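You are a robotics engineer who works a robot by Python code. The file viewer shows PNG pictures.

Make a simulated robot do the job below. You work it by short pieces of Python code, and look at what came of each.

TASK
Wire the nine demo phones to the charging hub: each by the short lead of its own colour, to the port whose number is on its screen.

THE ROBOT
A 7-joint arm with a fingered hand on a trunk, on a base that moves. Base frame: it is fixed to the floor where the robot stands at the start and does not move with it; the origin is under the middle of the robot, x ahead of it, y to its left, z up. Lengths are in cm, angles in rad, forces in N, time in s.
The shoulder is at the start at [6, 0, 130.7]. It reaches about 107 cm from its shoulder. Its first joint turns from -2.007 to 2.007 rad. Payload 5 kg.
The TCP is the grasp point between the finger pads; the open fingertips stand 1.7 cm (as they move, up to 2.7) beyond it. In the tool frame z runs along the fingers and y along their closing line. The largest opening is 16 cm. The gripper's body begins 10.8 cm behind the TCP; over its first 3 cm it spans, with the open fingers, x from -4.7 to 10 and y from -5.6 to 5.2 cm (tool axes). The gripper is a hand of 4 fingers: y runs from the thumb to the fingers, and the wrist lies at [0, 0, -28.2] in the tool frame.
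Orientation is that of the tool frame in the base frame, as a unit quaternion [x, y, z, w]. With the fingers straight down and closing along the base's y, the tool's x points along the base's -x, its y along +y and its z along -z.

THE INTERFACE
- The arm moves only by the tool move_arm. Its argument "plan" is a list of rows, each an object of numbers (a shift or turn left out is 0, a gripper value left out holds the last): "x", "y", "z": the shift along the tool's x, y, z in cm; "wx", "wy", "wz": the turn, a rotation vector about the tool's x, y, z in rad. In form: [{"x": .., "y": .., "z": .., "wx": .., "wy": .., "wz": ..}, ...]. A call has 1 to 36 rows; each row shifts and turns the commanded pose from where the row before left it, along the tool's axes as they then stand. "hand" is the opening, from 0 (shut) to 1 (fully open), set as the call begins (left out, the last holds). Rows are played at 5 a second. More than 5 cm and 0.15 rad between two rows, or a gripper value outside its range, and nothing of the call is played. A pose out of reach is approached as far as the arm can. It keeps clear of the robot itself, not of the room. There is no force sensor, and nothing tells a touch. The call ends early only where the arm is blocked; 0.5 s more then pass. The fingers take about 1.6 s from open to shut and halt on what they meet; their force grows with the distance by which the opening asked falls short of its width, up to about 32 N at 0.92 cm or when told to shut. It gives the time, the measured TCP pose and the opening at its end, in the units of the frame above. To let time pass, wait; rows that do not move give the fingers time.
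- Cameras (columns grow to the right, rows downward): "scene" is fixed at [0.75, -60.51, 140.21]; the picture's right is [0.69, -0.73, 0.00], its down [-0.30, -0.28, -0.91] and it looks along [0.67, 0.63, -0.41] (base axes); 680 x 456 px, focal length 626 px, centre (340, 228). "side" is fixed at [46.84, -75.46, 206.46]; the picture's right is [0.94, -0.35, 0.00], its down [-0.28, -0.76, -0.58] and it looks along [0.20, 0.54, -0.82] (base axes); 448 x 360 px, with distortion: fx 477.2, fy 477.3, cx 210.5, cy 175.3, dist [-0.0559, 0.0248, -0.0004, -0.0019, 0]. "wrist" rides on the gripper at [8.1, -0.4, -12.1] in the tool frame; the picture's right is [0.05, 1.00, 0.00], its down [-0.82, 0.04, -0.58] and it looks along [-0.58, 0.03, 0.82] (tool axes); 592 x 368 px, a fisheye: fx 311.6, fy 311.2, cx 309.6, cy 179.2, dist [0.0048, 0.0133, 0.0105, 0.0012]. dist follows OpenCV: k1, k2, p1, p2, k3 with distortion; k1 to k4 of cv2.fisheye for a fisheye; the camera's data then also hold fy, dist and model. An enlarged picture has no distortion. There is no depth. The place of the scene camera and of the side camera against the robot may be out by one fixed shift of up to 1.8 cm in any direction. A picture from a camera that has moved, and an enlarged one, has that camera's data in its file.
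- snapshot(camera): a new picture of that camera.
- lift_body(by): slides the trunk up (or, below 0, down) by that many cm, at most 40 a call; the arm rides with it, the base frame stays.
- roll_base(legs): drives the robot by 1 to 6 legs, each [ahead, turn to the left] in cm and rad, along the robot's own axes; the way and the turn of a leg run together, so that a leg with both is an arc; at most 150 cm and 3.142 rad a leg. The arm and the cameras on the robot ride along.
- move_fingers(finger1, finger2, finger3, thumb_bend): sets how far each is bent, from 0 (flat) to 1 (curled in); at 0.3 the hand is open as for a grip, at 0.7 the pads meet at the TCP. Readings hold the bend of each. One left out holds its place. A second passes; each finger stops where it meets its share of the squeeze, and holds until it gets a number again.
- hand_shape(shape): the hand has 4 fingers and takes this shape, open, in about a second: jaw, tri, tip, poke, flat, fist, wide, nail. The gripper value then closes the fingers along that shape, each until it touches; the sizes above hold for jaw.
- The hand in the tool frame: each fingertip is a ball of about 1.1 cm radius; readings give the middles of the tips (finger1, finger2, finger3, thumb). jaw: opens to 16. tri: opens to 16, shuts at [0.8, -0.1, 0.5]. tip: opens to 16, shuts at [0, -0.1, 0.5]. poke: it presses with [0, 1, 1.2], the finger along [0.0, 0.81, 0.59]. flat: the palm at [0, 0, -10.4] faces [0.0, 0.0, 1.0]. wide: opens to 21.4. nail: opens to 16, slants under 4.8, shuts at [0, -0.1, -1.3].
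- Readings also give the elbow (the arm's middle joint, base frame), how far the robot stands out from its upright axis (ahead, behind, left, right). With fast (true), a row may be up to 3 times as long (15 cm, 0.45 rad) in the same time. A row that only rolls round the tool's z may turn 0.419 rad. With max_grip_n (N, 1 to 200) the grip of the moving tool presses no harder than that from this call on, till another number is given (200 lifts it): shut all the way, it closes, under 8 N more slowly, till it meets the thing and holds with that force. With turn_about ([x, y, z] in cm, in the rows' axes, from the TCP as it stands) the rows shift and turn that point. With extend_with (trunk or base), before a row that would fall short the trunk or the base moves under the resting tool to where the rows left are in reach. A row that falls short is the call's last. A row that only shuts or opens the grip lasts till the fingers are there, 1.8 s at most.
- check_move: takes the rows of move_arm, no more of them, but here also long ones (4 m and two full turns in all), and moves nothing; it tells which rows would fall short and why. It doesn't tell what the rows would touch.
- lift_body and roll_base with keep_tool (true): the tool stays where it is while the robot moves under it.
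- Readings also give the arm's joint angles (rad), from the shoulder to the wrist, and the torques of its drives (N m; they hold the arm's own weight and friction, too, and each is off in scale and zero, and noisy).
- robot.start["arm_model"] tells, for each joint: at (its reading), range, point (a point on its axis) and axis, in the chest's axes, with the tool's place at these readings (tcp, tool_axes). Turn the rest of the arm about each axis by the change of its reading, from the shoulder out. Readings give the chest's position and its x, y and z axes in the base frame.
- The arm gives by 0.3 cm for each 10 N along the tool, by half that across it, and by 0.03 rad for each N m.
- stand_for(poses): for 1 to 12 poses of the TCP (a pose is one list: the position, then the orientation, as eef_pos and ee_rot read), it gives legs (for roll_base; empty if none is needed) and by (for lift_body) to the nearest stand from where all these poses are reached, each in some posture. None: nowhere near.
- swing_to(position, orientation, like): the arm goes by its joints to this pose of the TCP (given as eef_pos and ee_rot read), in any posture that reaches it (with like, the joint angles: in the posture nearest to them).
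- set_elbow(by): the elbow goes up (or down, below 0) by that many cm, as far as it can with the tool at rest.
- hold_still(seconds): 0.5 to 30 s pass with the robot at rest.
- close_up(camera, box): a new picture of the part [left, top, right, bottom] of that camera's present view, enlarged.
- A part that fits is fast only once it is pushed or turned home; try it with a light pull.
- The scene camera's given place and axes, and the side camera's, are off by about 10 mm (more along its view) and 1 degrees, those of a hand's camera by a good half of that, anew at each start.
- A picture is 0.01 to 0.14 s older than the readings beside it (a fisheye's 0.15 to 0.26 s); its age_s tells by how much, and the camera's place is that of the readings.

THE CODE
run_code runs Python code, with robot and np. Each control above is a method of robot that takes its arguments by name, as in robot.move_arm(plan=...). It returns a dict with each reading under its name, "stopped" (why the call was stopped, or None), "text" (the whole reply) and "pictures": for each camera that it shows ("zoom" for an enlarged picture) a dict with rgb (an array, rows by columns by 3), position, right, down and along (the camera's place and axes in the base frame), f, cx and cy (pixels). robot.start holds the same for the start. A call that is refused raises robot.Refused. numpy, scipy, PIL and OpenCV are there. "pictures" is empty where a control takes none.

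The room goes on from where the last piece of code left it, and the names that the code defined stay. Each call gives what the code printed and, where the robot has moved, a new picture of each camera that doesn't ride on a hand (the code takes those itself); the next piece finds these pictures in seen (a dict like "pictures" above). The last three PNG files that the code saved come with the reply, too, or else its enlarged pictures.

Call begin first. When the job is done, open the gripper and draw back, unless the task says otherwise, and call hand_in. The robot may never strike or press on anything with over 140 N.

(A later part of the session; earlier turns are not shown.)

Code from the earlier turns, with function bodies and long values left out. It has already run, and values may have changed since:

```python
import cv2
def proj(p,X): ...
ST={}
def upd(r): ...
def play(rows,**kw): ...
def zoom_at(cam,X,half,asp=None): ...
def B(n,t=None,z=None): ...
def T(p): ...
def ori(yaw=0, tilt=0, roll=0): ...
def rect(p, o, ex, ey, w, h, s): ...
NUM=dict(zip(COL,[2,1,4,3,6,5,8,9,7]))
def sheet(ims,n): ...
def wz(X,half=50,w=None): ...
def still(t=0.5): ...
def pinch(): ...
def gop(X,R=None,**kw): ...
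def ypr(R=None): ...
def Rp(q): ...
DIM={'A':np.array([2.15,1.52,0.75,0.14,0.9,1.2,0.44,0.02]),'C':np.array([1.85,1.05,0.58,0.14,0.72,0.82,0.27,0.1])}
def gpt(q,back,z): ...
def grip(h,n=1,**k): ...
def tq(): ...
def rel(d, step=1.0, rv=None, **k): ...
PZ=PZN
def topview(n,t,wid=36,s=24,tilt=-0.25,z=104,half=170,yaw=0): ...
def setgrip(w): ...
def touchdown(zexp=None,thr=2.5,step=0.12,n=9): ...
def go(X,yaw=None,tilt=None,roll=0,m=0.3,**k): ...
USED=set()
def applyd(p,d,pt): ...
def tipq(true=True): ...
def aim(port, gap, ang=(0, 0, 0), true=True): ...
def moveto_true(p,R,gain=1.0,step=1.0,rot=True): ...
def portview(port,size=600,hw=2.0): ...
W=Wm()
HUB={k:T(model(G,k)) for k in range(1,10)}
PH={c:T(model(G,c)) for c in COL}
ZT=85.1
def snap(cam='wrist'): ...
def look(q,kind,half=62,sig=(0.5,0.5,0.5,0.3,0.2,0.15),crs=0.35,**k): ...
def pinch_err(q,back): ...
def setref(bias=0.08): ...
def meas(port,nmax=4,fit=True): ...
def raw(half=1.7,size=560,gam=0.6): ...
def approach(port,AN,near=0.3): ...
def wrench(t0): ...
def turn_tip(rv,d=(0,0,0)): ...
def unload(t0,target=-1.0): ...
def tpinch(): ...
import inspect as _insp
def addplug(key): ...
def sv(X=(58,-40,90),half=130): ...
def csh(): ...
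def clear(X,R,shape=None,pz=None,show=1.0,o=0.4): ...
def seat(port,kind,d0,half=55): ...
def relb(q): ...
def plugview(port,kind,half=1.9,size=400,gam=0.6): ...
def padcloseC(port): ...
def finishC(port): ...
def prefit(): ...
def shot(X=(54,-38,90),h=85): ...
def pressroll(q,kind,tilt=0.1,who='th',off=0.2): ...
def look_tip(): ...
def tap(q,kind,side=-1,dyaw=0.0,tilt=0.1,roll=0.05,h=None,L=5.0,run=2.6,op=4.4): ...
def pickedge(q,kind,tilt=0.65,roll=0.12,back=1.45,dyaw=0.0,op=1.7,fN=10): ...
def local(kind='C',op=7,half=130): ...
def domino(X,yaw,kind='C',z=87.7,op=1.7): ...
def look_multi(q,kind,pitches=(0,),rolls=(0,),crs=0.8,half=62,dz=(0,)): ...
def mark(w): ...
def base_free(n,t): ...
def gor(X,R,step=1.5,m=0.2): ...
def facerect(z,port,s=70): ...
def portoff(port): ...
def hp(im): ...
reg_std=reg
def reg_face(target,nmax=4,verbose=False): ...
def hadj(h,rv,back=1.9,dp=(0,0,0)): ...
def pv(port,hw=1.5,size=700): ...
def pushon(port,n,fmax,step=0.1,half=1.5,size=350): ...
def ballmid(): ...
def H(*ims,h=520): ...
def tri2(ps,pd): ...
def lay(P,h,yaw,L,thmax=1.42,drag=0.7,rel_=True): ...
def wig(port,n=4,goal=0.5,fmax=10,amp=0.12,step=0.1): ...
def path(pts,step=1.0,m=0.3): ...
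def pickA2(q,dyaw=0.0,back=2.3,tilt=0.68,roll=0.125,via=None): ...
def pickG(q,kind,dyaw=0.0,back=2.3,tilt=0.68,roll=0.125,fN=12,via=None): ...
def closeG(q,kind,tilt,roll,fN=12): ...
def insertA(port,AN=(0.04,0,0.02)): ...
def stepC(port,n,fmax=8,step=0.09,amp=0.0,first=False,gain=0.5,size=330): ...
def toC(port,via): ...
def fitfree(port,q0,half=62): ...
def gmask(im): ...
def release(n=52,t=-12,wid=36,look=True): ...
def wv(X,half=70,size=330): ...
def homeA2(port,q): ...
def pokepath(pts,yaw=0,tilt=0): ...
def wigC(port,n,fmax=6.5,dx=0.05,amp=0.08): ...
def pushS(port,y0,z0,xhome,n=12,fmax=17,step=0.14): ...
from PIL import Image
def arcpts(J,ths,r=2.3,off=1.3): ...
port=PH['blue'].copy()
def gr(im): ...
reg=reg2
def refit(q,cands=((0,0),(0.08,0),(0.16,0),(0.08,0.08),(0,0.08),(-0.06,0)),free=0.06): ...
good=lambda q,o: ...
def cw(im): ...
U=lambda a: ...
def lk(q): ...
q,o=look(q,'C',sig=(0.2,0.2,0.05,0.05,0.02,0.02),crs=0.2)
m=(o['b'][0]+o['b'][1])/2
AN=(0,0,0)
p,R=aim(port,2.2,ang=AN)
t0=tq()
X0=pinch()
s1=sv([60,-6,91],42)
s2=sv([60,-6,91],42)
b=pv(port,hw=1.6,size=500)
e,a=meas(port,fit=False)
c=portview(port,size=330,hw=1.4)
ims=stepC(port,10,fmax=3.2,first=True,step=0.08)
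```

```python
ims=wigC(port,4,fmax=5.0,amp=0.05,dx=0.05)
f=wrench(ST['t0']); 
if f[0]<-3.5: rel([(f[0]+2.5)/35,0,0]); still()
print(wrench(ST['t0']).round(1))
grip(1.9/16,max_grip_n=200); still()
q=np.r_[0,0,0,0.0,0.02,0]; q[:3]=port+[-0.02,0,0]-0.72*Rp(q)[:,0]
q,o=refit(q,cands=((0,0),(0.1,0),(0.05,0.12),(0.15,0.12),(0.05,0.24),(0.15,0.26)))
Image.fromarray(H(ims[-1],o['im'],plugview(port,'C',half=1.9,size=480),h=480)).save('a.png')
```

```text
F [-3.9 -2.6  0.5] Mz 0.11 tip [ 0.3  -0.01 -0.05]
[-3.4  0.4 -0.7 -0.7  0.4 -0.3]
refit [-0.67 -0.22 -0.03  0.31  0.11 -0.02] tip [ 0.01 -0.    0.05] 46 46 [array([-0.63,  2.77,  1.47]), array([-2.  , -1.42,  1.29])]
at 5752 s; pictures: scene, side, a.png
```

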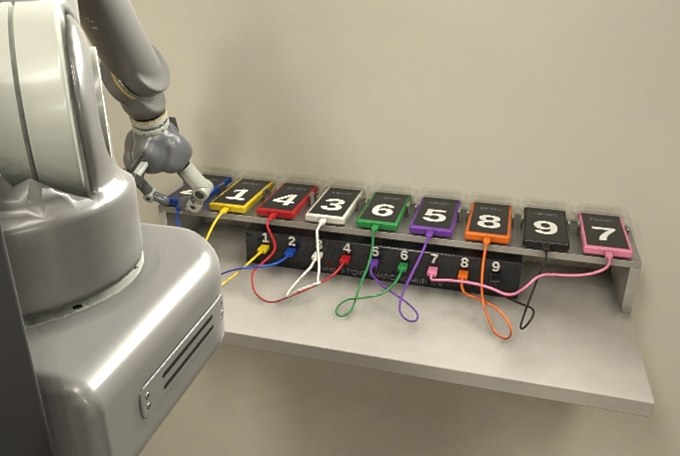

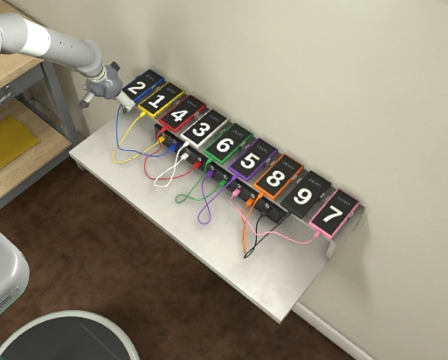

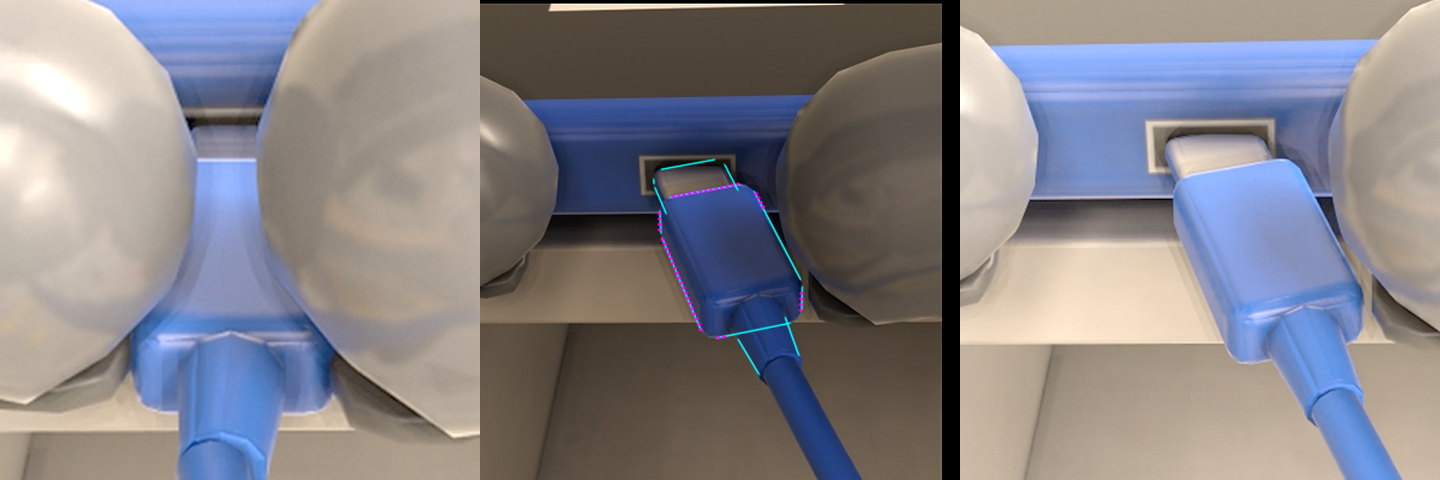

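```python
CA=((0,0),(0.06,0),(0.06,0.06),(0,0.08),(0.0,-0.08),(0.0,-0.16))
rel([-0.03,-0.42,-0.4],0.5); still(); q,o=refit(q,cands=CA); ims=[o['im']]
if good(q,o):
    c=q[:3]-1.45*Rp(q)[:,0]; X=np.array([c[0]-0.05,c[1]+0.3,c[2]]); R=ori(0.06,0.5,0.075); print((X-port).round(2),clear(X,R,o=0.4,show=0.4))
    moveto_true(B(X)-R@PZ,R,step=0.6); still(); q,o=refit(q,cands=CA); ims.append(o['im'])
    for i in range(3):
        b=relb(q); dz=-(b[0][2]+b[1][2])/2; e=tpinch()-port; d=np.array([-2.12-e[0],-0.2-e[1],dz]); print('e',e.round(2),'d',d.round(2),ST['nobs'])
        if np.abs(d).max()<0.08 or not good(q,o): break
        rel(np.clip(d,-0.25,0.25),0.2); still(); q,o=refit(q,cands=CA); ims.append(o['im'])
Image.fromarray(H(*ims[-2:],plugview(port,'C',half=1.9,size=480),h=480)).save('a.png')
```

```text
refit [-0.65 -0.28 -0.09  0.43  0.17 -0.05] tip [-0.    0.01  0.03] 52 52 [array([-0.55,  2.54,  1.28]), array([-2.36, -1.33,  1.36])]
[-2.   -0.58 -0.34] []
refit [-0.65 -0.32 -0.16  0.44  0.27 -0.08] tip [-0.02 -0.02  0.03] 56 56 [array([-0.47,  2.22,  0.17]), array([-2.16, -1.71,  0.25])]
e [-1.96 -0.62 -0.36] d [-0.16  0.42 -0.21] 2
refit [-0.7  -0.22 -0.23  0.3   0.29 -0.09] tip [-0.04 -0.01 -0.03] 55 56 [array([-0.86,  2.34,  0.17]), array([-1.96, -1.83, -0.03])]
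e [-2.13 -0.35 -0.57] d [ 0.01  0.15 -0.07] 2
refit [-0.74 -0.19 -0.25  0.29  0.39 -0.07] tip [-0.1   0.    0.03] 59 59 [array([-0.92,  2.39,  0.14]), array([-1.94, -1.8 ,  0.08])]
e [-2.17 -0.25 -0.68] d [ 0.05  0.05 -0.11] 2
refit [-0.77 -0.15 -0.25  0.24  0.4  -0.07] tip [-0.13  0.01  0.03] 58 58 [array([-0.89,  2.42,  0.09]), array([-1.73, -1.8 , -0.  ])]
at 5758 s; pictures: scene, side, a.png
```

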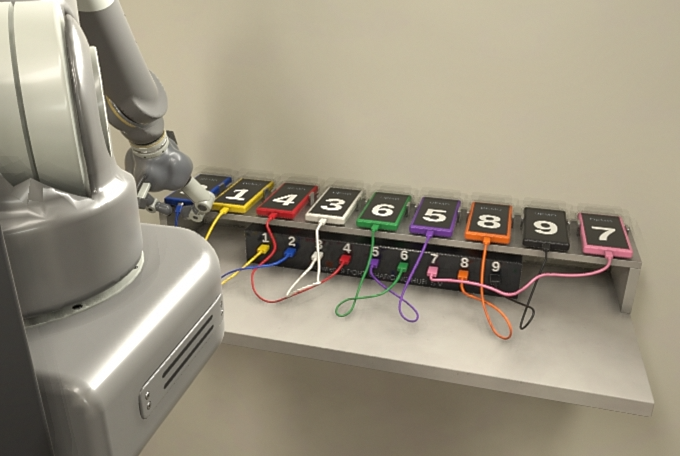

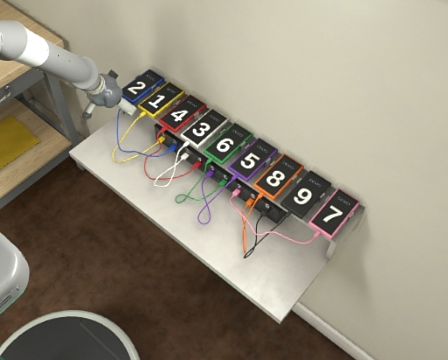

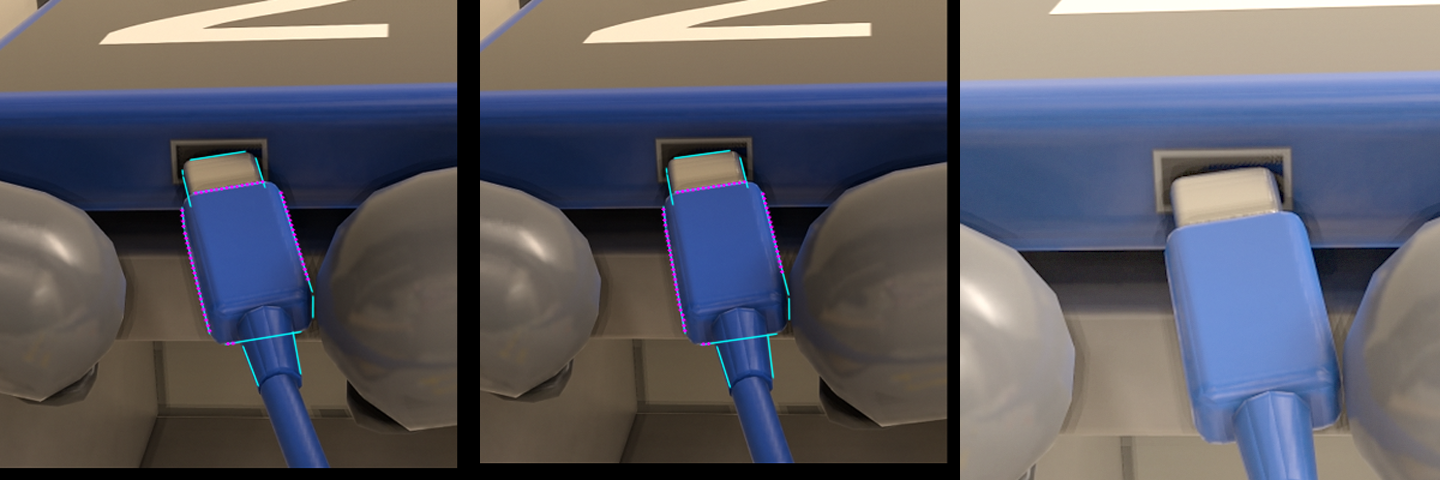

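```python
e0,b=padcloseC(port); b=plugview(port,'C',half=1.8,size=480)
q1=np.r_[0,0,0,0.06,0.38,-0.03]; q1[:3]=port+[-0.1,-0.03,0.0]-0.72*Rp(q1)[:,0]; q,o=refit(q1,cands=((0,0),(0.05,0),(-0.06,0),(0,0.06),(0,-0.05),(-0.12,0)))
for tl in (0.1,0.2,0.3): print(tl,clear(port+[-1.35,-0.1,0],ori(0.05,tl,0.075),o=0.2,show=0.6))
Image.fromarray(H(b,o['im'],h=500)).save('a.png')
```

```text
fingers 12.65 [0.02, 0.74, 0.0, 0.87] [[2.97, 12.32, -1.26], [0.0, 1.14, -1.19], [-3.05, 12.4, -1.4], [0.04, -1.56, -1.46]]
F [-0.8 -0.1  0.3  0.2 -0.   0.1] [-2.08 -0.11 -0.71] [-2.07 -0.08 -0.71]
refit [-0.76 -0.09 -0.23  0.14  0.37 -0.02] tip [-0.1   0.01  0.03] 21 21 [array([-1.25,  1.43, -0.01]), array([-1.6 , -1.26,  0.11])]
0.1 [('f2', 'phones', 0.33), ('th', 'phones', -0.14)]
0.2 [('f2', 'phones', 0.32), ('th', 'phones', -0.08)]
0.3 [('f2', 'phones', 0.31), ('th', 'phones', -0.01)]
at 5762 s; pictures: scene, side, a.png
```

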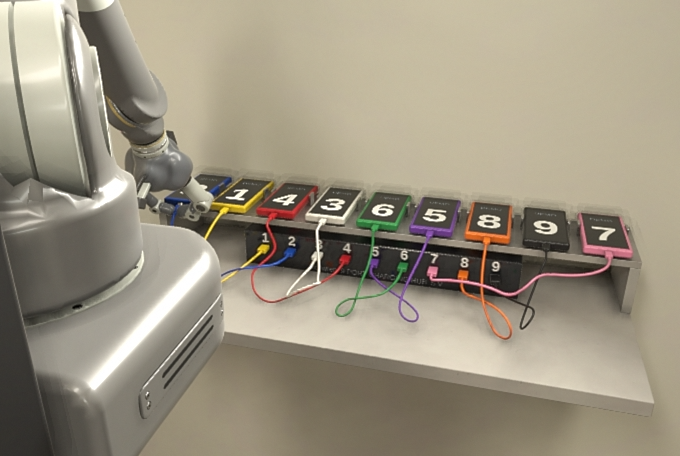

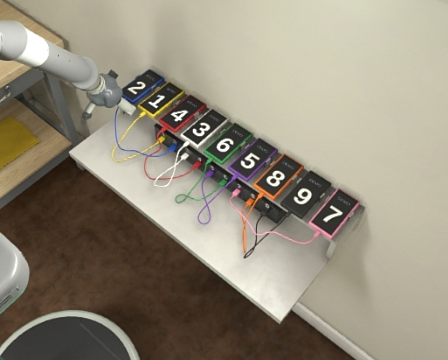

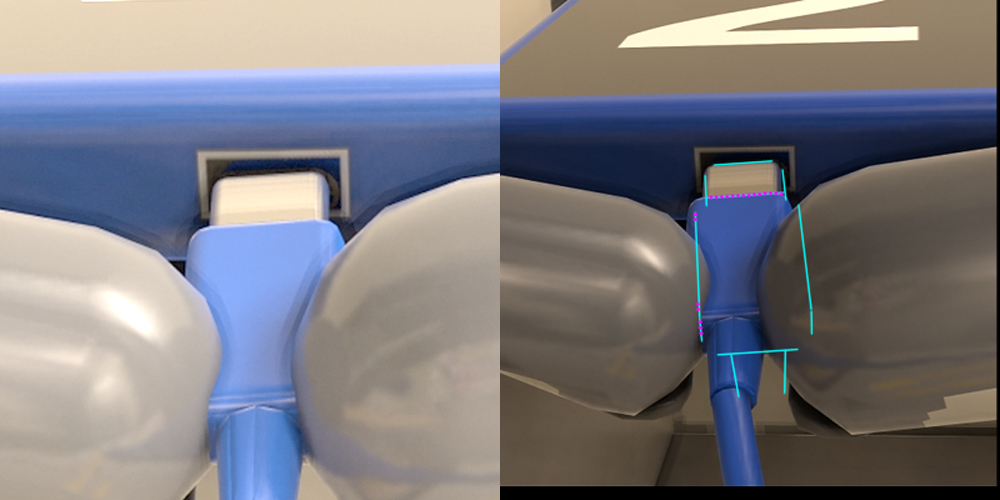

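```python
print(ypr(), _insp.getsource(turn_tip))
reg(port); Xp=tpinch(); tip=port+np.array([-0.1,Xp[1]-port[1],0.02]); v=Xp-tip; ims=[]; a0=ypr()
for dl in (0.12,0.24,0.36):
    c,s=np.cos(dl),np.sin(dl); X=tip+np.array([c*v[0]+s*v[2]-0.12,v[1],-s*v[0]+c*v[2]])
    R=ori(0.035,a0[1]-dl,a0[2]); moveto_true(B(X)-R@PZ,R,step=0.3); still(); reg(port,verbose=True); print((tpinch()-port).round(2),(X-port).round(2),wrench(ST['t0']).round(1)); ims.append(plugview(port,'C',half=1.6,size=420))
Image.fromarray(H(*ims,h=420)).save('a.png')
```

```text
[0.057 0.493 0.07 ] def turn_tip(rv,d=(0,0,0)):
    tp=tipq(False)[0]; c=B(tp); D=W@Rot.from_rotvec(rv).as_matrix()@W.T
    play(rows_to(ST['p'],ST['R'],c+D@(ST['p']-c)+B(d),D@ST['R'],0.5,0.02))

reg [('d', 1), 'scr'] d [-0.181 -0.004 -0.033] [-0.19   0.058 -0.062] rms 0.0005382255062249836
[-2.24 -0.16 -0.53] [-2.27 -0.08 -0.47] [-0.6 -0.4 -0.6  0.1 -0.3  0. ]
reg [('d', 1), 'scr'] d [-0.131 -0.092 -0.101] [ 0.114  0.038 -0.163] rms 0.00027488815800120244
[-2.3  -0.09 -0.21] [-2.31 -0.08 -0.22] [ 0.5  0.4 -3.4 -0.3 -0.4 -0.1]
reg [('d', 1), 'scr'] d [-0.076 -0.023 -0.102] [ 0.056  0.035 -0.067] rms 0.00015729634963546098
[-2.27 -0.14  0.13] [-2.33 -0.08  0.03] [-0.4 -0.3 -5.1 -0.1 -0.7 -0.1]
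at 5767 s; pictures: scene, side, a.png
```

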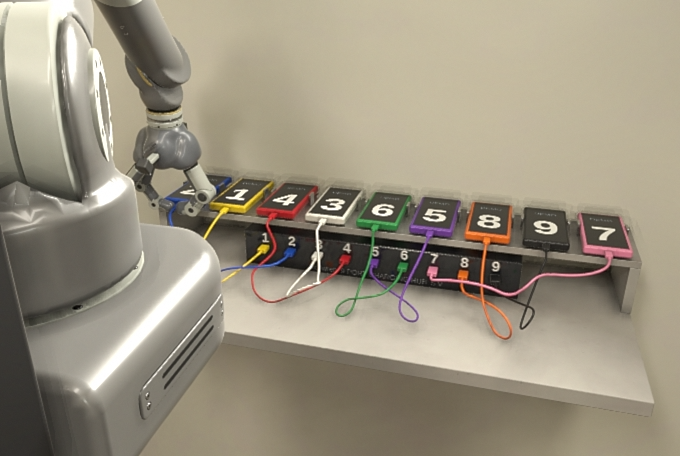

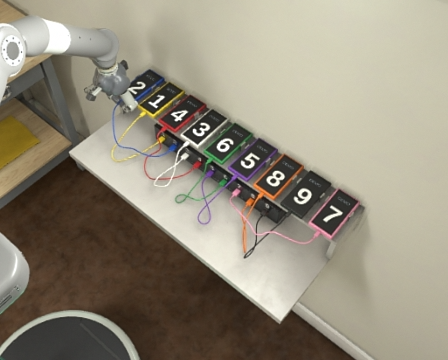

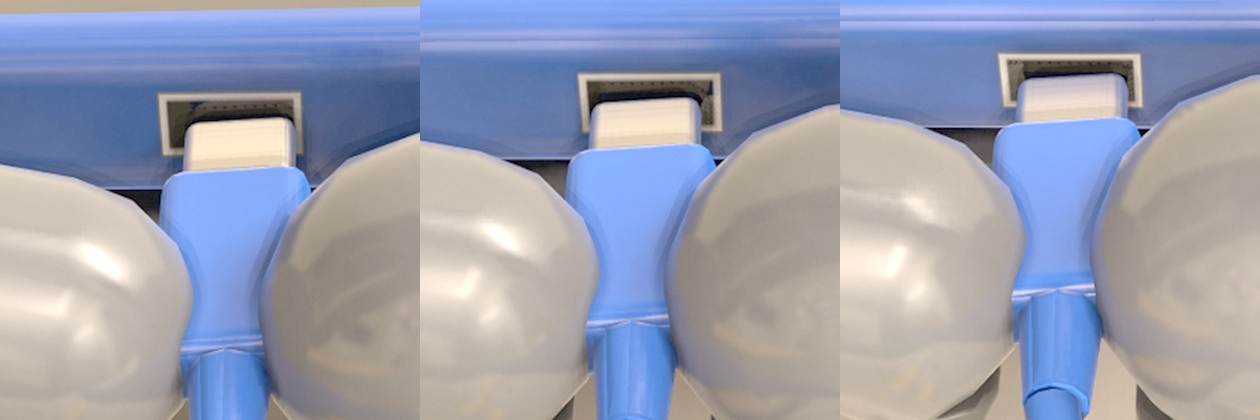

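```python
rel([0,0.02,-0.1]); still(); reg(port); print((tpinch()-port).round(2)); ST['t0']=tq(); ims=[plugview(port,'C',half=1.4,size=330)]
for i in range(7):
    e=tpinch()-port; f=wrench(ST['t0']); g=0.5 if f[0]>-2 else 0.1
    rel([0.09,np.clip(-g*(e[1]+0.12),-.04,.04),np.clip(-g*(e[2]-0.02),-.04,.04)]); still(); reg(port); f=wrench(ST['t0']); print(f[:3].round(1),(tpinch()-port).round(2),ST['nobs']); ims.append(plugview(port,'C',half=1.4,size=330))
    if f[0]<-6: break
Image.fromarray(sheet(ims,4)).save('a.png')
```

```text
[-2.27 -0.11  0.02]
[ 0.2 -0.3 -0.7] [-2.22 -0.1   0.02] 2
[-0.4  0.7 -0.3] [-2.17 -0.1   0.02] 2
[-1.8  0.4  0.6] [-2.11 -0.11 -0.07] 2
[-3.3 -0.1 -0.4] [-2.06 -0.12  0.  ] 2
[-4.9 -0.2 -0.3] [-2.05 -0.11 -0.02] 2
[-4.8 -0.3 -0.1] [-2.05 -0.11 -0.02] 2
[-5.9 -0.6  0.1] [-2.01 -0.08 -0.06] 2
at 5774 s; pictures: scene, side, a.png
```

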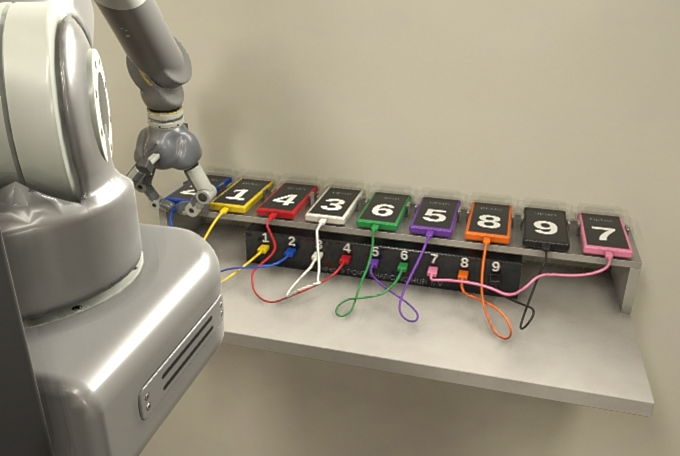

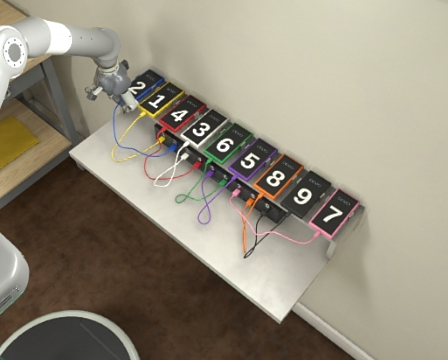

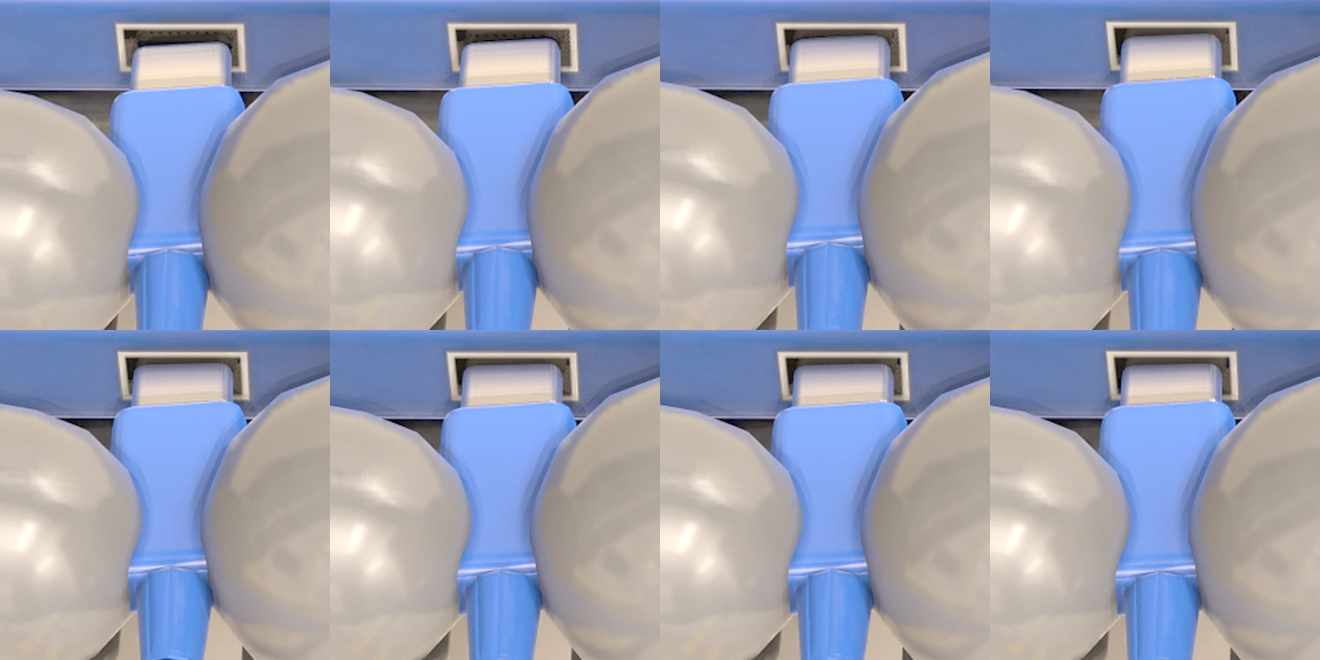

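```python
ims=pushS(port,-0.1,-0.03,-1.42,n=13,fmax=16,step=0.12)
ims.append(plugview(port,'C',half=1.6,size=300))
Image.fromarray(H(*ims[-4:],h=380)).save('a.png')
```

```text
F [-6.7 -0.6 -0.2] [-1.94 -0.07 -0.06] 0.000
F [-7.  -1.1 -0.7] [-1.91 -0.06 -0.03] 0.000
F [-10.1  -0.9  -0.1] [-1.83 -0.1  -0.01] 0.000
F [-11.   -0.7  -0.4] [-1.78 -0.08 -0.08] 0.000
F [-11.9  -0.8  -0.6] [-1.74 -0.06 -0.03] 0.000
F [-10.3  -0.7   0.3] [-1.43 -0.07  0.01] 0.000
F [-11.8  -0.8   0.4] [-1.42 -0.05 -0.  ] 0.000
F [-12.7  -0.2   0.1] [-1.38 -0.05 -0.02] 0.000
F [-14.    0.    0.8] [-1.36 -0.03 -0.02] 0.000
at 5782 s; pictures: scene, side, a.png
```

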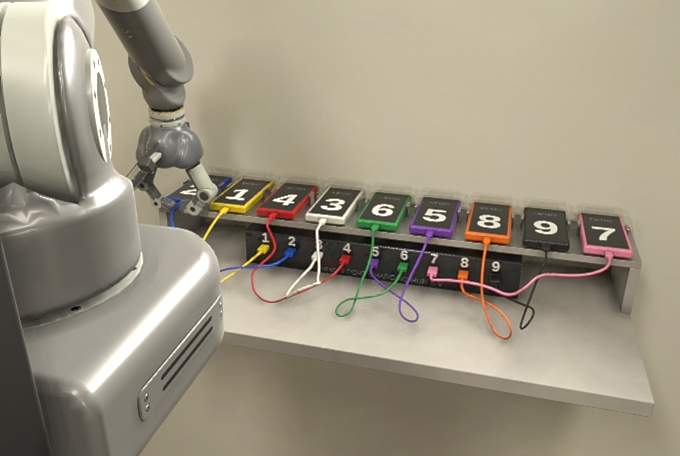

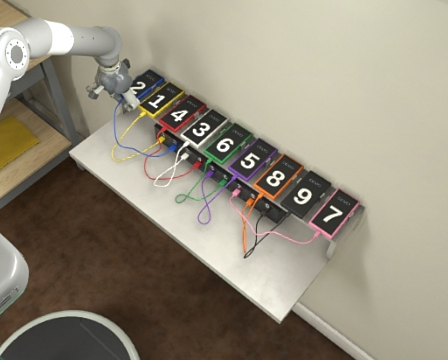

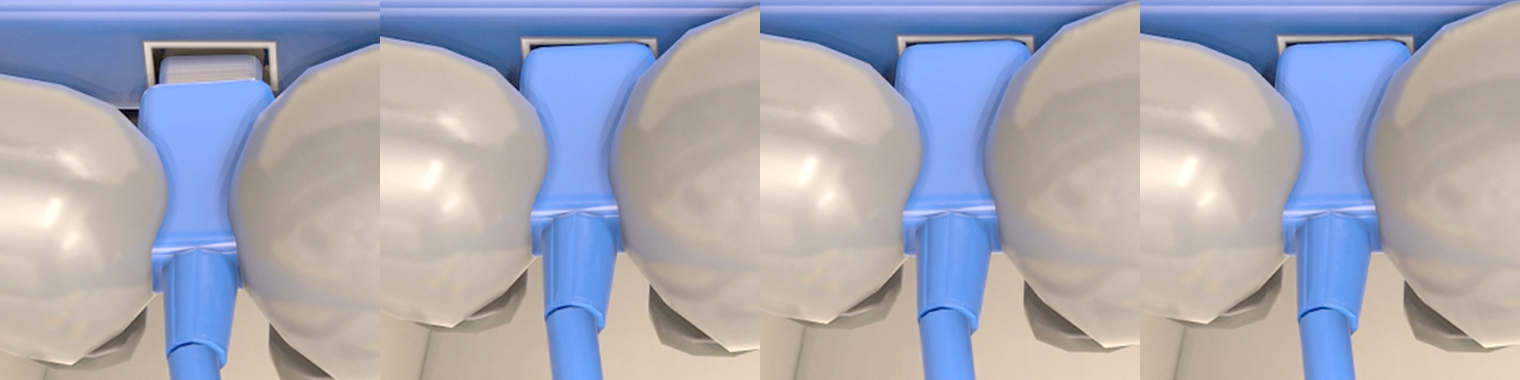

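```python
rel([0.12,0,0]); still(); reg(port); print(wrench(ST['t0']).round(1),(tpinch()-port).round(2))
unload(ST['t0'])
for i in range(4):
    rel([-0.06,0,0]); still(); reg(port); f=wrench(ST['t0']); print(f[:3].round(1),(tpinch()-port).round(2))
    if f[0]>2.0: break
a=plugview(port,'C',half=1.6,size=400); rel([0.12,0,0]); still()
im=finishC(port); addplug('blue')
Image.fromarray(H(a,im,h=400)).save('a.png')
```

```text
[-16.3  -0.9   1.4  -0.1   0.4  -0.1] [-1.32 -0.02 -0.04]
unloaded [-1.6  2.  -0.7  0.1  0.2  0. ]
[-2.5  1.3 -0.4] [-1.41 -0.07  0.04]
[ 0.9  2.  -0.5] [-1.42 -0.09  0.05]
[ 1.3  2.6 -0.6] [-1.42 -0.09  0.04]
[ 1.5  2.4 -0.2] [-1.42 -0.1   0.05]
unloaded [-0.5  3.3 -0.3  0.   0.2 -0. ]
gap to face 0.02 (in 0.70) ang [ 0.02  0.01 -0.03] fit 45/46
at 5798 s; pictures: scene, side, a.png
```

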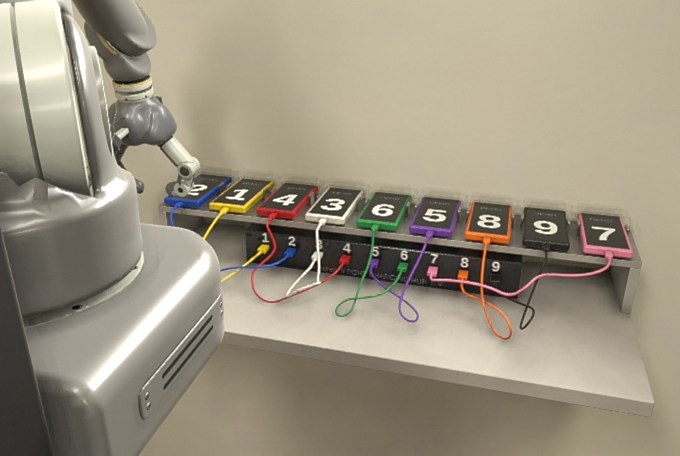

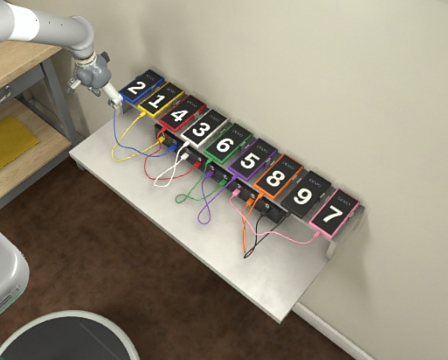

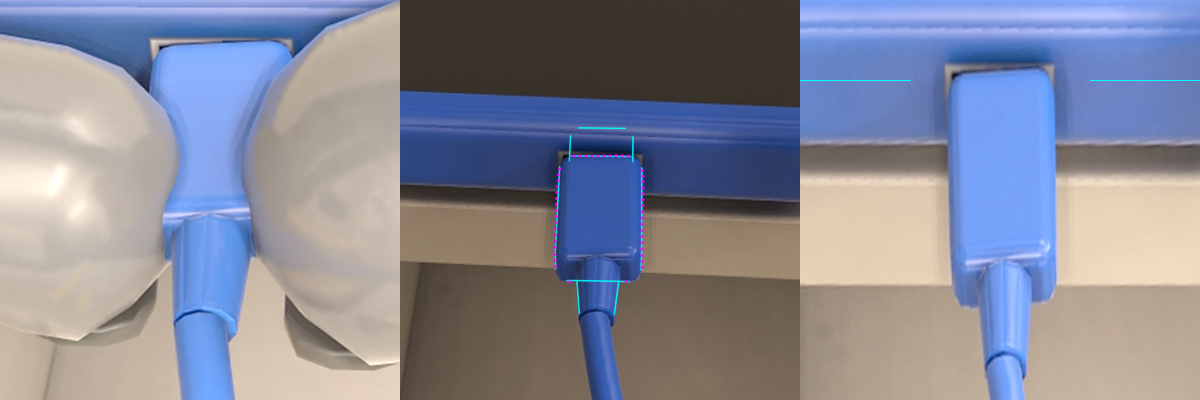

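```python
reg=reg_std
def tile(port,kind,label):
    z=applyd(wz(port+[-1,0,0],45 if kind=='C' else 30),ST['d'],ST['p']); im=rect(z,port+[-1.2,0,DIM[kind][6]/2],[0,-1,0],[-1,0,0],3.2,4,80).astype(float)
    im=np.ascontiguousarray((np.clip(im/np.percentile(im,99),0,1)**0.7*255).astype(np.uint8)); cv2.line(im,(0,64),(40,64),(0,255,255),1); cv2.line(im,(216,64),(256,64),(0,255,255),1)
    cv2.putText(im,label,(4,312),cv2.FONT_HERSHEY_SIMPLEX,0.6,(0,255,0),2); return im
order=sorted(PH,key=lambda k:-PH[k][1]); print(order,{k:round(PH[k][1],1) for k in order},{k:round(HUB[k][1],1) for k in HUB})
TC={}; GAP={}
for k in order:
    p_=PH[k]; go(p_+[-7.0,0.5,6.3],0,0.15,0,step=3); still(); print(k,end=' '); q,o=seat(p_,'C',0.68,half=50); GAP[k]=p_[0]-q[0]; TC[k]=tile(p_,'C',k)
Image.fromarray(sheet([TC[k] for k in order],5)).save('a.png')
```

```text
['blue', 'yellow', 'red', 'white', 'green', 'purple', 'orange', 'black', 'pink'] {'blue': np.float64(4.6), 'yellow': np.float64(-4.8), 'red': np.float64(-14.2), 'white': np.float64(-23.6), 'green': np.float64(-32.9), 'purple': np.float64(-42.3), 'orange': np.float64(-51.7), 'black': np.float64(-61.1), 'pink': np.float64(-70.5)} {1: np.float64(-12.2), 2: np.float64(-17.4), 3: np.float64(-22.6), 4: np.float64(-27.8), 5: np.float64(-32.9), 6: np.float64(-38.1), 7: np.float64(-43.3), 8: np.float64(-48.5), 9: np.float64(-53.7)}
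blue gap to face 0.04 (in 0.68) ang [ 0.02  0.03 -0.03] fit 46/46
yellow gap to face 0.00 (in 0.72) ang [-0.    0.02 -0.01] fit 44/44
red gap to face 0.02 (in 0.70) ang [-0.01  0.03 -0.05] fit 45/45
white gap to face 0.03 (in 0.69) ang [0.01 0.01 0.07] fit 39/43
green gap to face 0.00 (in 0.72) ang [ 0.    0.02 -0.06] fit 43/43
purple gap to face 0.01 (in 0.71) ang [-0.    0.04 -0.02] fit 46/46
orange gap to face 0.02 (in 0.70) ang [ 0. -0. -0.] fit 45/46
black gap to face -0.06 (in 0.78) ang [-0.    0.05  0.  ] fit 45/45
pink gap to face -0.01 (in 0.73) ang [-0.02 -0.01 -0.08] fit 45/45
at 5813 s; pictures: scene, side, a.png
```

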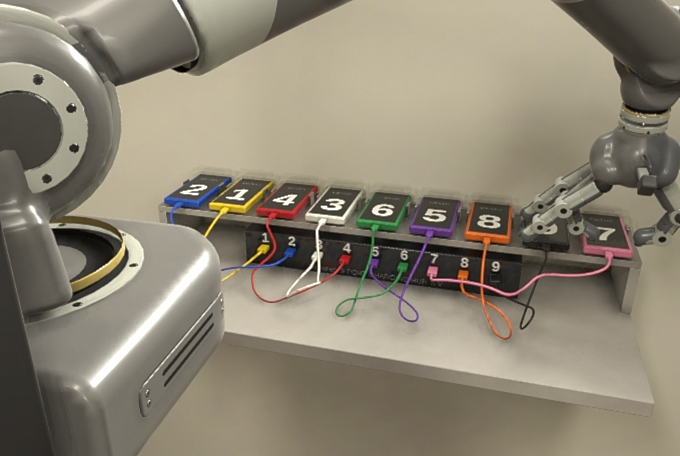

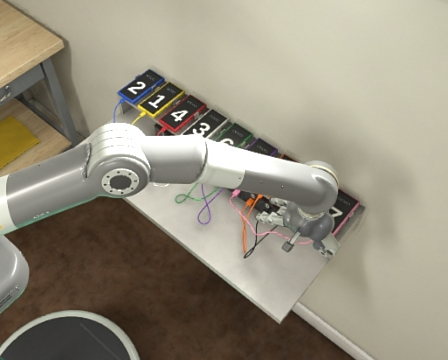

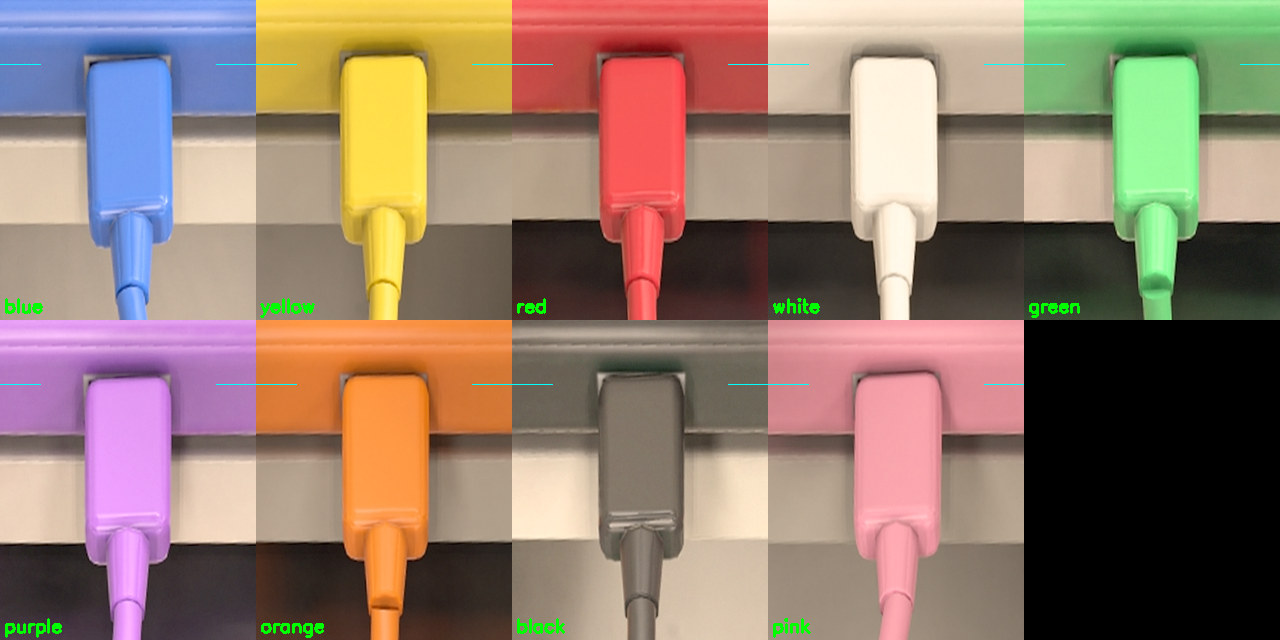

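```python
setgrip(8); TA={}; COL={v:k for k,v in NUM.items()}
for k in range(9,0,-1):
    p_=HUB[k]; go([60,p_[1],101.5],0,0.05,0,step=3); still(); print(k,COL[k],end=' '); q,o=seat(p_,'A',0.88,half=34); GAP[k]=p_[0]-q[0]; TA[k]=tile(p_,'A',str(k))
Image.fromarray(sheet([TA[k] for k in range(1,10)],5)).save('a.png')
```

```text
9 black Traceback (most recent call last):
  File "code553", line 3, in <module>
    p_=HUB[k]; go([60,p_[1],101.5],0,0.05,0,step=3); still(); print(k,COL[k],end=' '); q,o=seat(p_,'A',0.88,half=34); GAP[k]=p_[0]-q[0]; TA[k]=tile(p_,'A',str(k))
                                                                                           ~~~~^^^^^^^^^^^^^^^^^^^^^
  File "code169", line 2, in seat
    d=DIM[kind]; q=np.r_[port+[d0-d[4],0,0],0,0,0]; reg(port); z=applyd(wz(q[:3]-[0.7,0,0],half),ST['d'],ST['p']); bl=[(b[0]+ST['d'][:3],b[1]) for b in balls()]
                                                    ~~~^^^^^^
  File "code76", line 11, in reg
    for k,X,kind in allports()+[(('d',k),HUB[k]+[0,0,1.85],'D') for k in HUB]:
                    ~~~~~~~~^^
  File "code68", line 3, in allports
    def allports(): return [(k,HUB[k],'A') for k in HUB]+[(c,PH[c],'C') for c in COL]
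                                                             ~~^^^
KeyError: 2
at 5816 s; pictures: scene, side
```

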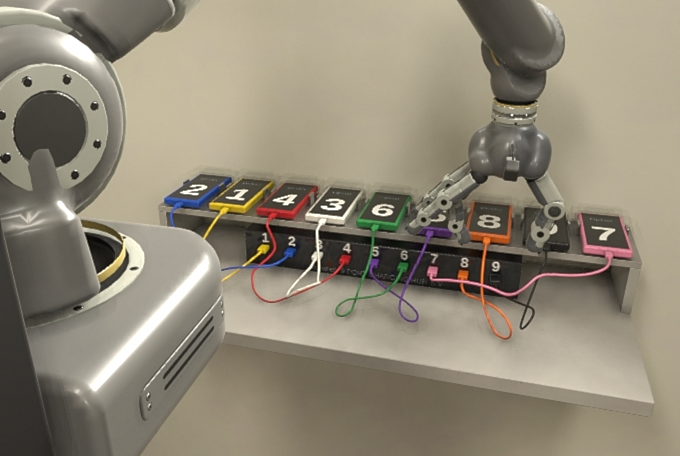

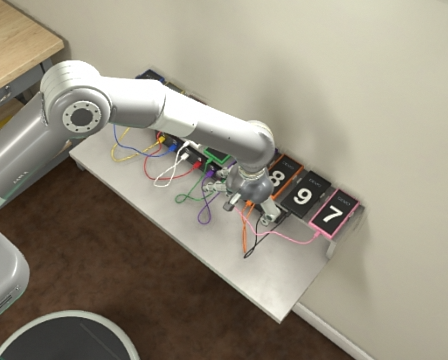

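```python
N2C={v:k for k,v in NUM.items()}; COL=list(order)
for k in range(9,0,-1):
    p_=HUB[k]; go([60,p_[1],101.5],0,0.05,0,step=3); still(); print(k,N2C[k],end=' ')
    try: q,o=seat(p_,'A',0.88,half=34); GAP[k]=p_[0]-q[0]
    except Exception as ex: print('fit failed',ex)
    TA[k]=tile(p_,'A',str(k))
Image.fromarray(sheet([TA[k] for k in range(1,10)],5)).save('a.png')
```

```text
9 black gap to face 0.20 (in 0.70) ang [ 0.07 -0.   -0.01] fit 66/67
8 orange gap to face 0.01 (in 0.89) ang [-0.01  0.08 -0.05] fit 68/68
7 pink gap to face 0.05 (in 0.85) ang [-0.01  0.08 -0.05] fit 67/68
6 green gap to face -0.01 (in 0.91) ang [-0.01  0.05 -0.04] fit 67/67
5 purple gap to face 0.00 (in 0.90) ang [ 0.    0.04 -0.  ] fit 63/63
4 red gap to face 0.03 (in 0.87) ang [-0.01  0.01 -0.04] fit 67/67
3 white gap to face 0.02 (in 0.88) ang [-0.01  0.05 -0.05] fit 66/66
2 blue gap to face -0.00 (in 0.90) ang [-0.01  0.02 -0.04] fit 66/66
1 yellow gap to face 0.00 (in 0.90) ang [0.   0.04 0.01] fit 67/67
at 5828 s; pictures: scene, side, a.png
```

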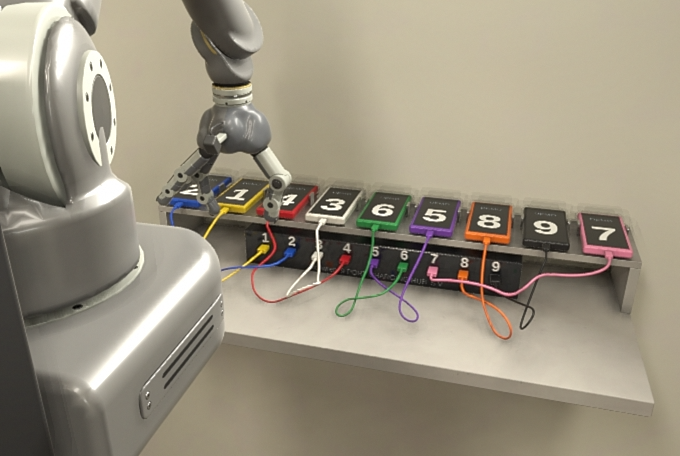

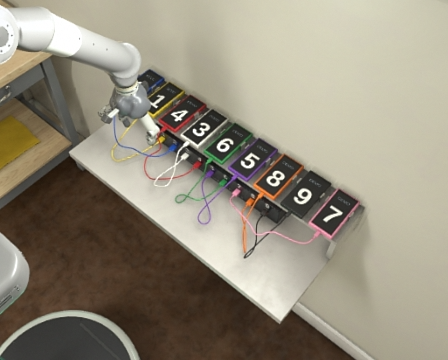

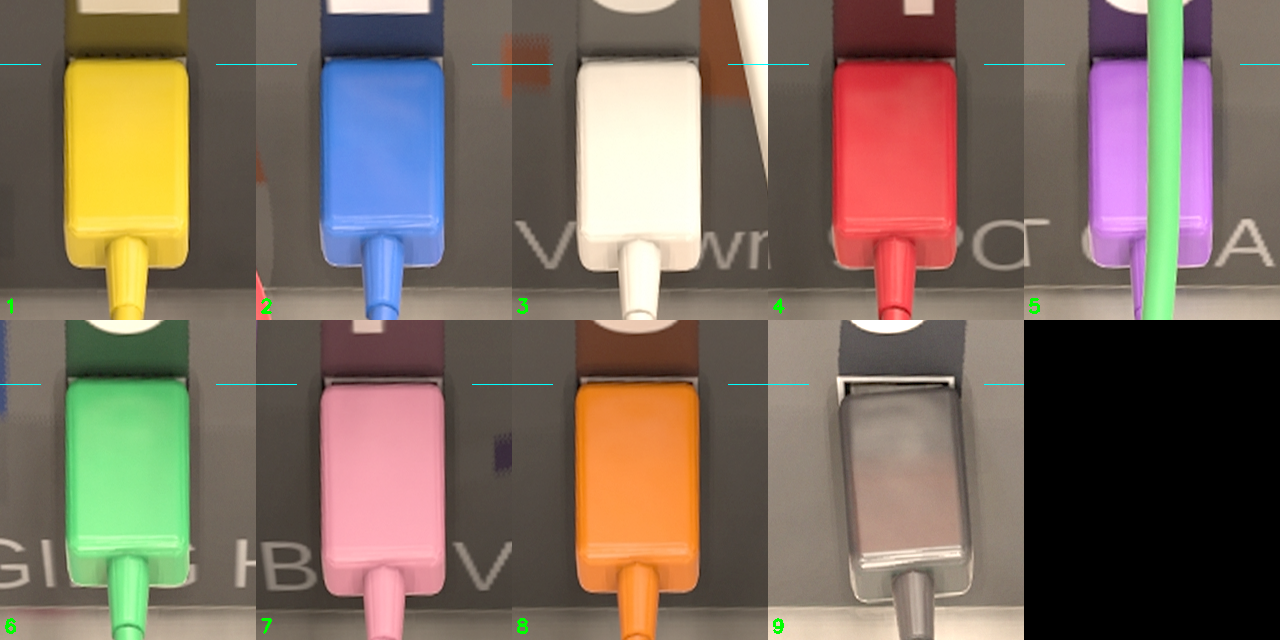

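```python
port=HUB[9].copy()
go([56,-35,105],0,0,0,step=3); go([54,-54,106],0,0,0,step=3); setgrip(14); im=topview(52,-54,36,28,z=107,half=190); ST['yaw']=0
Image.fromarray(im).save('a.png'); Image.fromarray(H(zoom_at('scene',B([62,-54,90]),85)['rgb'],sv([62,-54,90],45),h=520)).save('b.png')
```

```text
at 5835 s; pictures: scene, side, a.png, b.png
```

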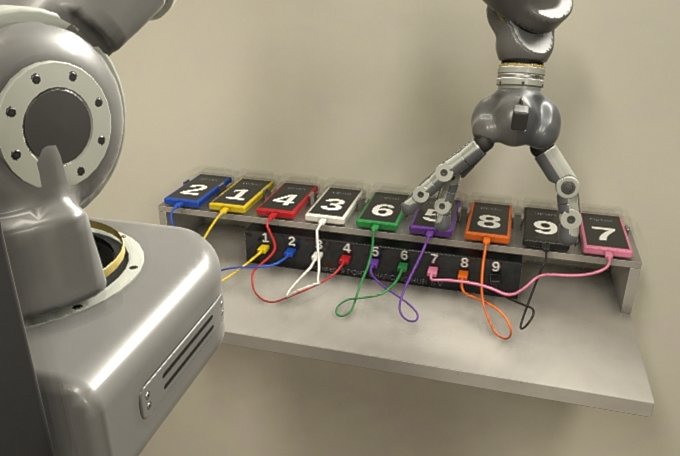

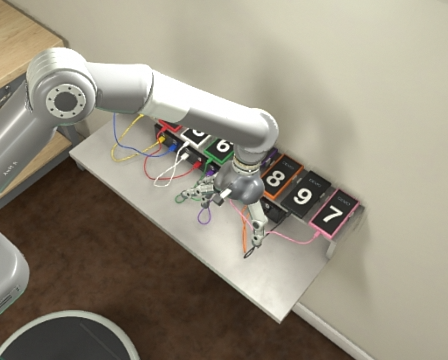

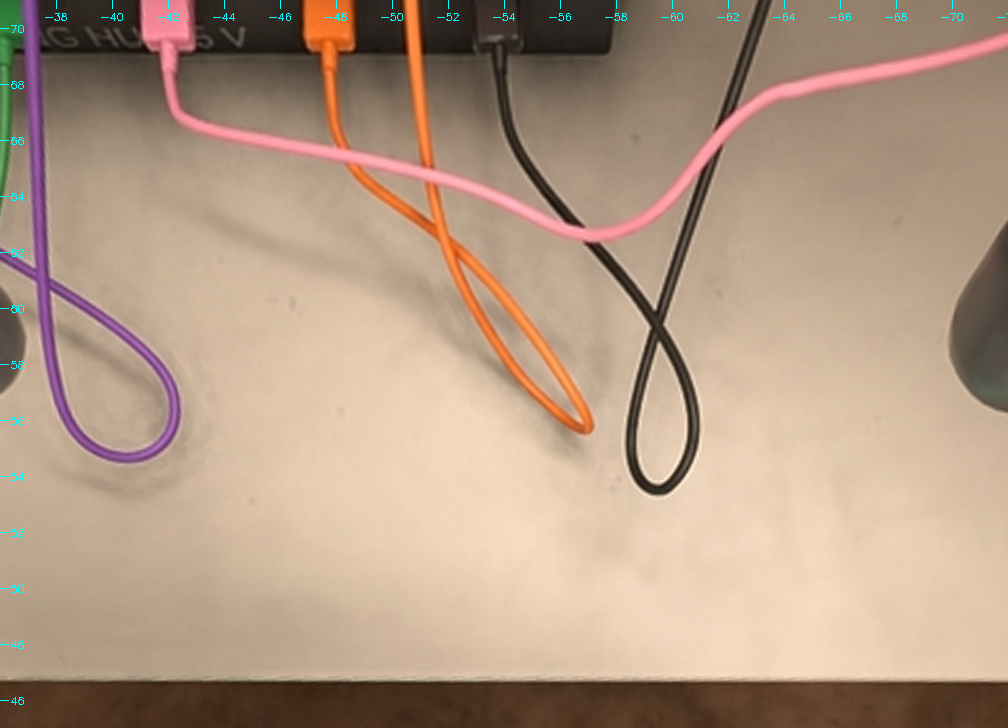

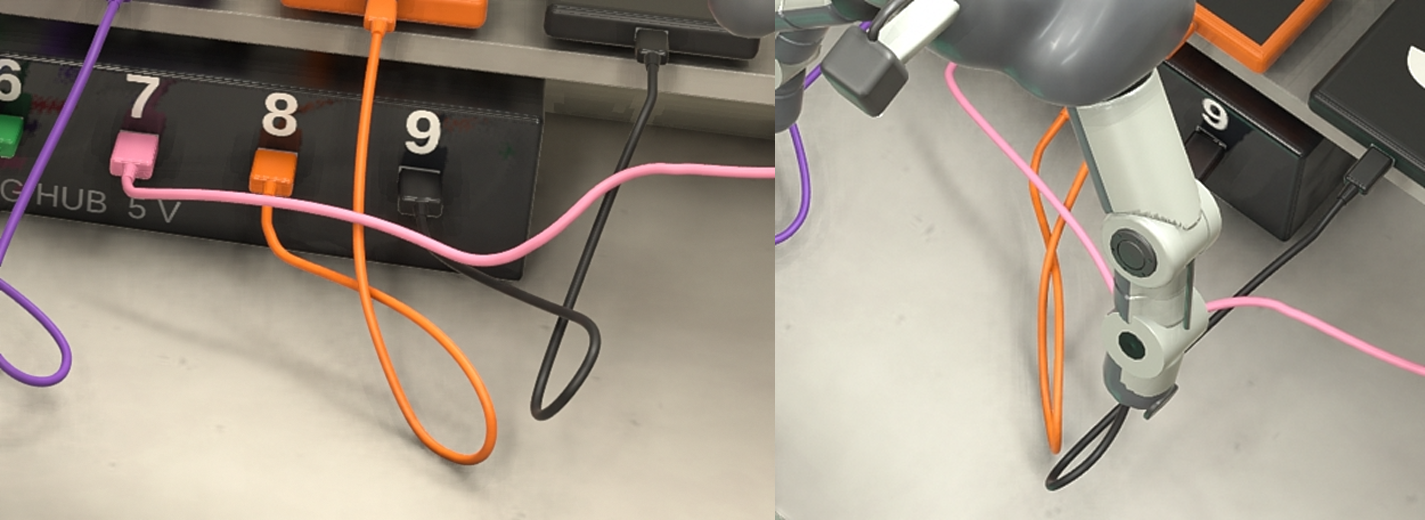

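```python
VW=[]
for X,tl in (((52,-54,107),-0.25),((58,-54,103),-0.3),((50,-54,100),0.15),((54,-47,104),-0.1),((54,-61,104),-0.1)):
    go(X,0,tl,0,step=3); still(); reg(port); w=snap(); VW.append(applyd(w,ST['d'],ST['p']))
gn,gt,gz=np.meshgrid(np.arange(52,67.5,0.2),np.arange(-72,-42,0.2),np.arange(85.2,97,0.2),indexing='ij'); G=np.stack([gn,gt,gz],-1).reshape(-1,3); GB=G@W.T
def masks(rgb):
    h=cv2.cvtColor(rgb,cv2.COLOR_RGB2HSV).astype(int); Hh,Ss,Vv=h[...,0],h[...,1],h[...,2]
    return dict(pink=((Hh>165)|(Hh<3))&(Ss>55)&(Ss<150)&(Vv>120), orange=(Hh>5)&(Hh<18)&(Ss>165)&(Vv>110), black=(Vv<62)&(Ss<110))
CNT={k:np.zeros(len(G),int) for k in ('pink','orange','black')}
for w in VW:
    uv=proj(w,GB); u=np.clip(np.round(uv[:,0]-0.5).astype(int),0,591); v=np.clip(np.round(uv[:,1]-0.5).astype(int),0,367); ins=(uv[:,0]>0)&(uv[:,0]<592)&(uv[:,1]>0)&(uv[:,1]<368)
    for k,m in masks(w['rgb']).items(): CNT[k]+=(cv2.dilate(m.astype(np.uint8),np.ones((2,2),np.uint8))[v,u]>0)&ins
P_=G[CNT['pink']>=5]; 
for t_ in np.arange(-43,-71,-2.): 
    s=P_[np.abs(P_[:,1]-t_)<0.3]; print('pink',t_,len(s),np.median(s,0).round(1) if len(s) else None, s.std(0).round(1) if len(s) else None)
O_=G[CNT['orange']>=5]
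for z_ in np.arange(96,85,-1.):
    s=O_[(np.abs(O_[:,2]-z_)<0.2)&(O_[:,1]<-50.5)]; print('orange',z_,len(s),np.median(s,0).round(1) if len(s) else None, s.std(0).round(1) if len(s) else None)
Image.fromarray(sheet([w['rgb'][::-1,::-1] for w in VW],3)).save('a.png')
```

```text
pink -43.0 157 [ 67.  -43.2  88.8] [0.5 0.1 0.6]
pink -45.0 34 [ 63.8 -45.   89.6] [0.2 0.2 0.3]
pink -47.0 31 [ 63.  -47.   90.4] [0.2 0.2 0.3]
pink -49.0 31 [ 62.6 -49.   90.6] [0.2 0.2 0.3]
pink -51.0 36 [ 62.  -51.   90.8] [0.2 0.2 0.3]
pink -53.0 37 [ 61.4 -53.   90.8] [0.2 0.2 0.4]
pink -55.0 39 [ 60.6 -55.   90.6] [0.2 0.2 0.3]
pink -57.0 38 [ 59.8 -57.   91.4] [0.2 0.2 0.4]
pink -59.0 0 None None
pink -61.0 0 None None
pink -63.0 0 None None
pink -65.0 0 None None
pink -67.0 0 None None
pink -69.0 0 None None
orange 96.0 50 [ 66.8 -51.8  95.8] [0.6 0.2 0.1]
orange 95.0 45 [ 65.8 -51.6  95. ] [0.8 0.1 0.1]
orange 94.0 44 [ 64.8 -51.6  93.9] [0.7 0.1 0.1]
orange 93.0 38 [ 64.  -51.6  92.8] [0.6 0.1 0.1]
orange 92.0 30 [ 63.4 -51.6  91.9] [0.6 0.1 0.1]
orange 91.0 11 [ 62.4 -51.8  91. ] [0.7 0.1 0.1]
orange 90.0 19 [ 61.  -52.   89.8] [0.6 0.2 0.1]
orange 89.0 119 [ 59.8 -53.   88.8] [1.6 1.5 0.1]
orange 88.0 69 [ 60.2 -52.6  88. ] [2.4 2.1 0.1]
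orange 87.0 32 [ 58.9 -53.4  87. ] [1.5 1.4 0.1]
orange 86.0 39 [ 57.8 -54.4  85.8] [1.2 1.1 0.1]
at 5842 s; pictures: scene, side, a.png
```

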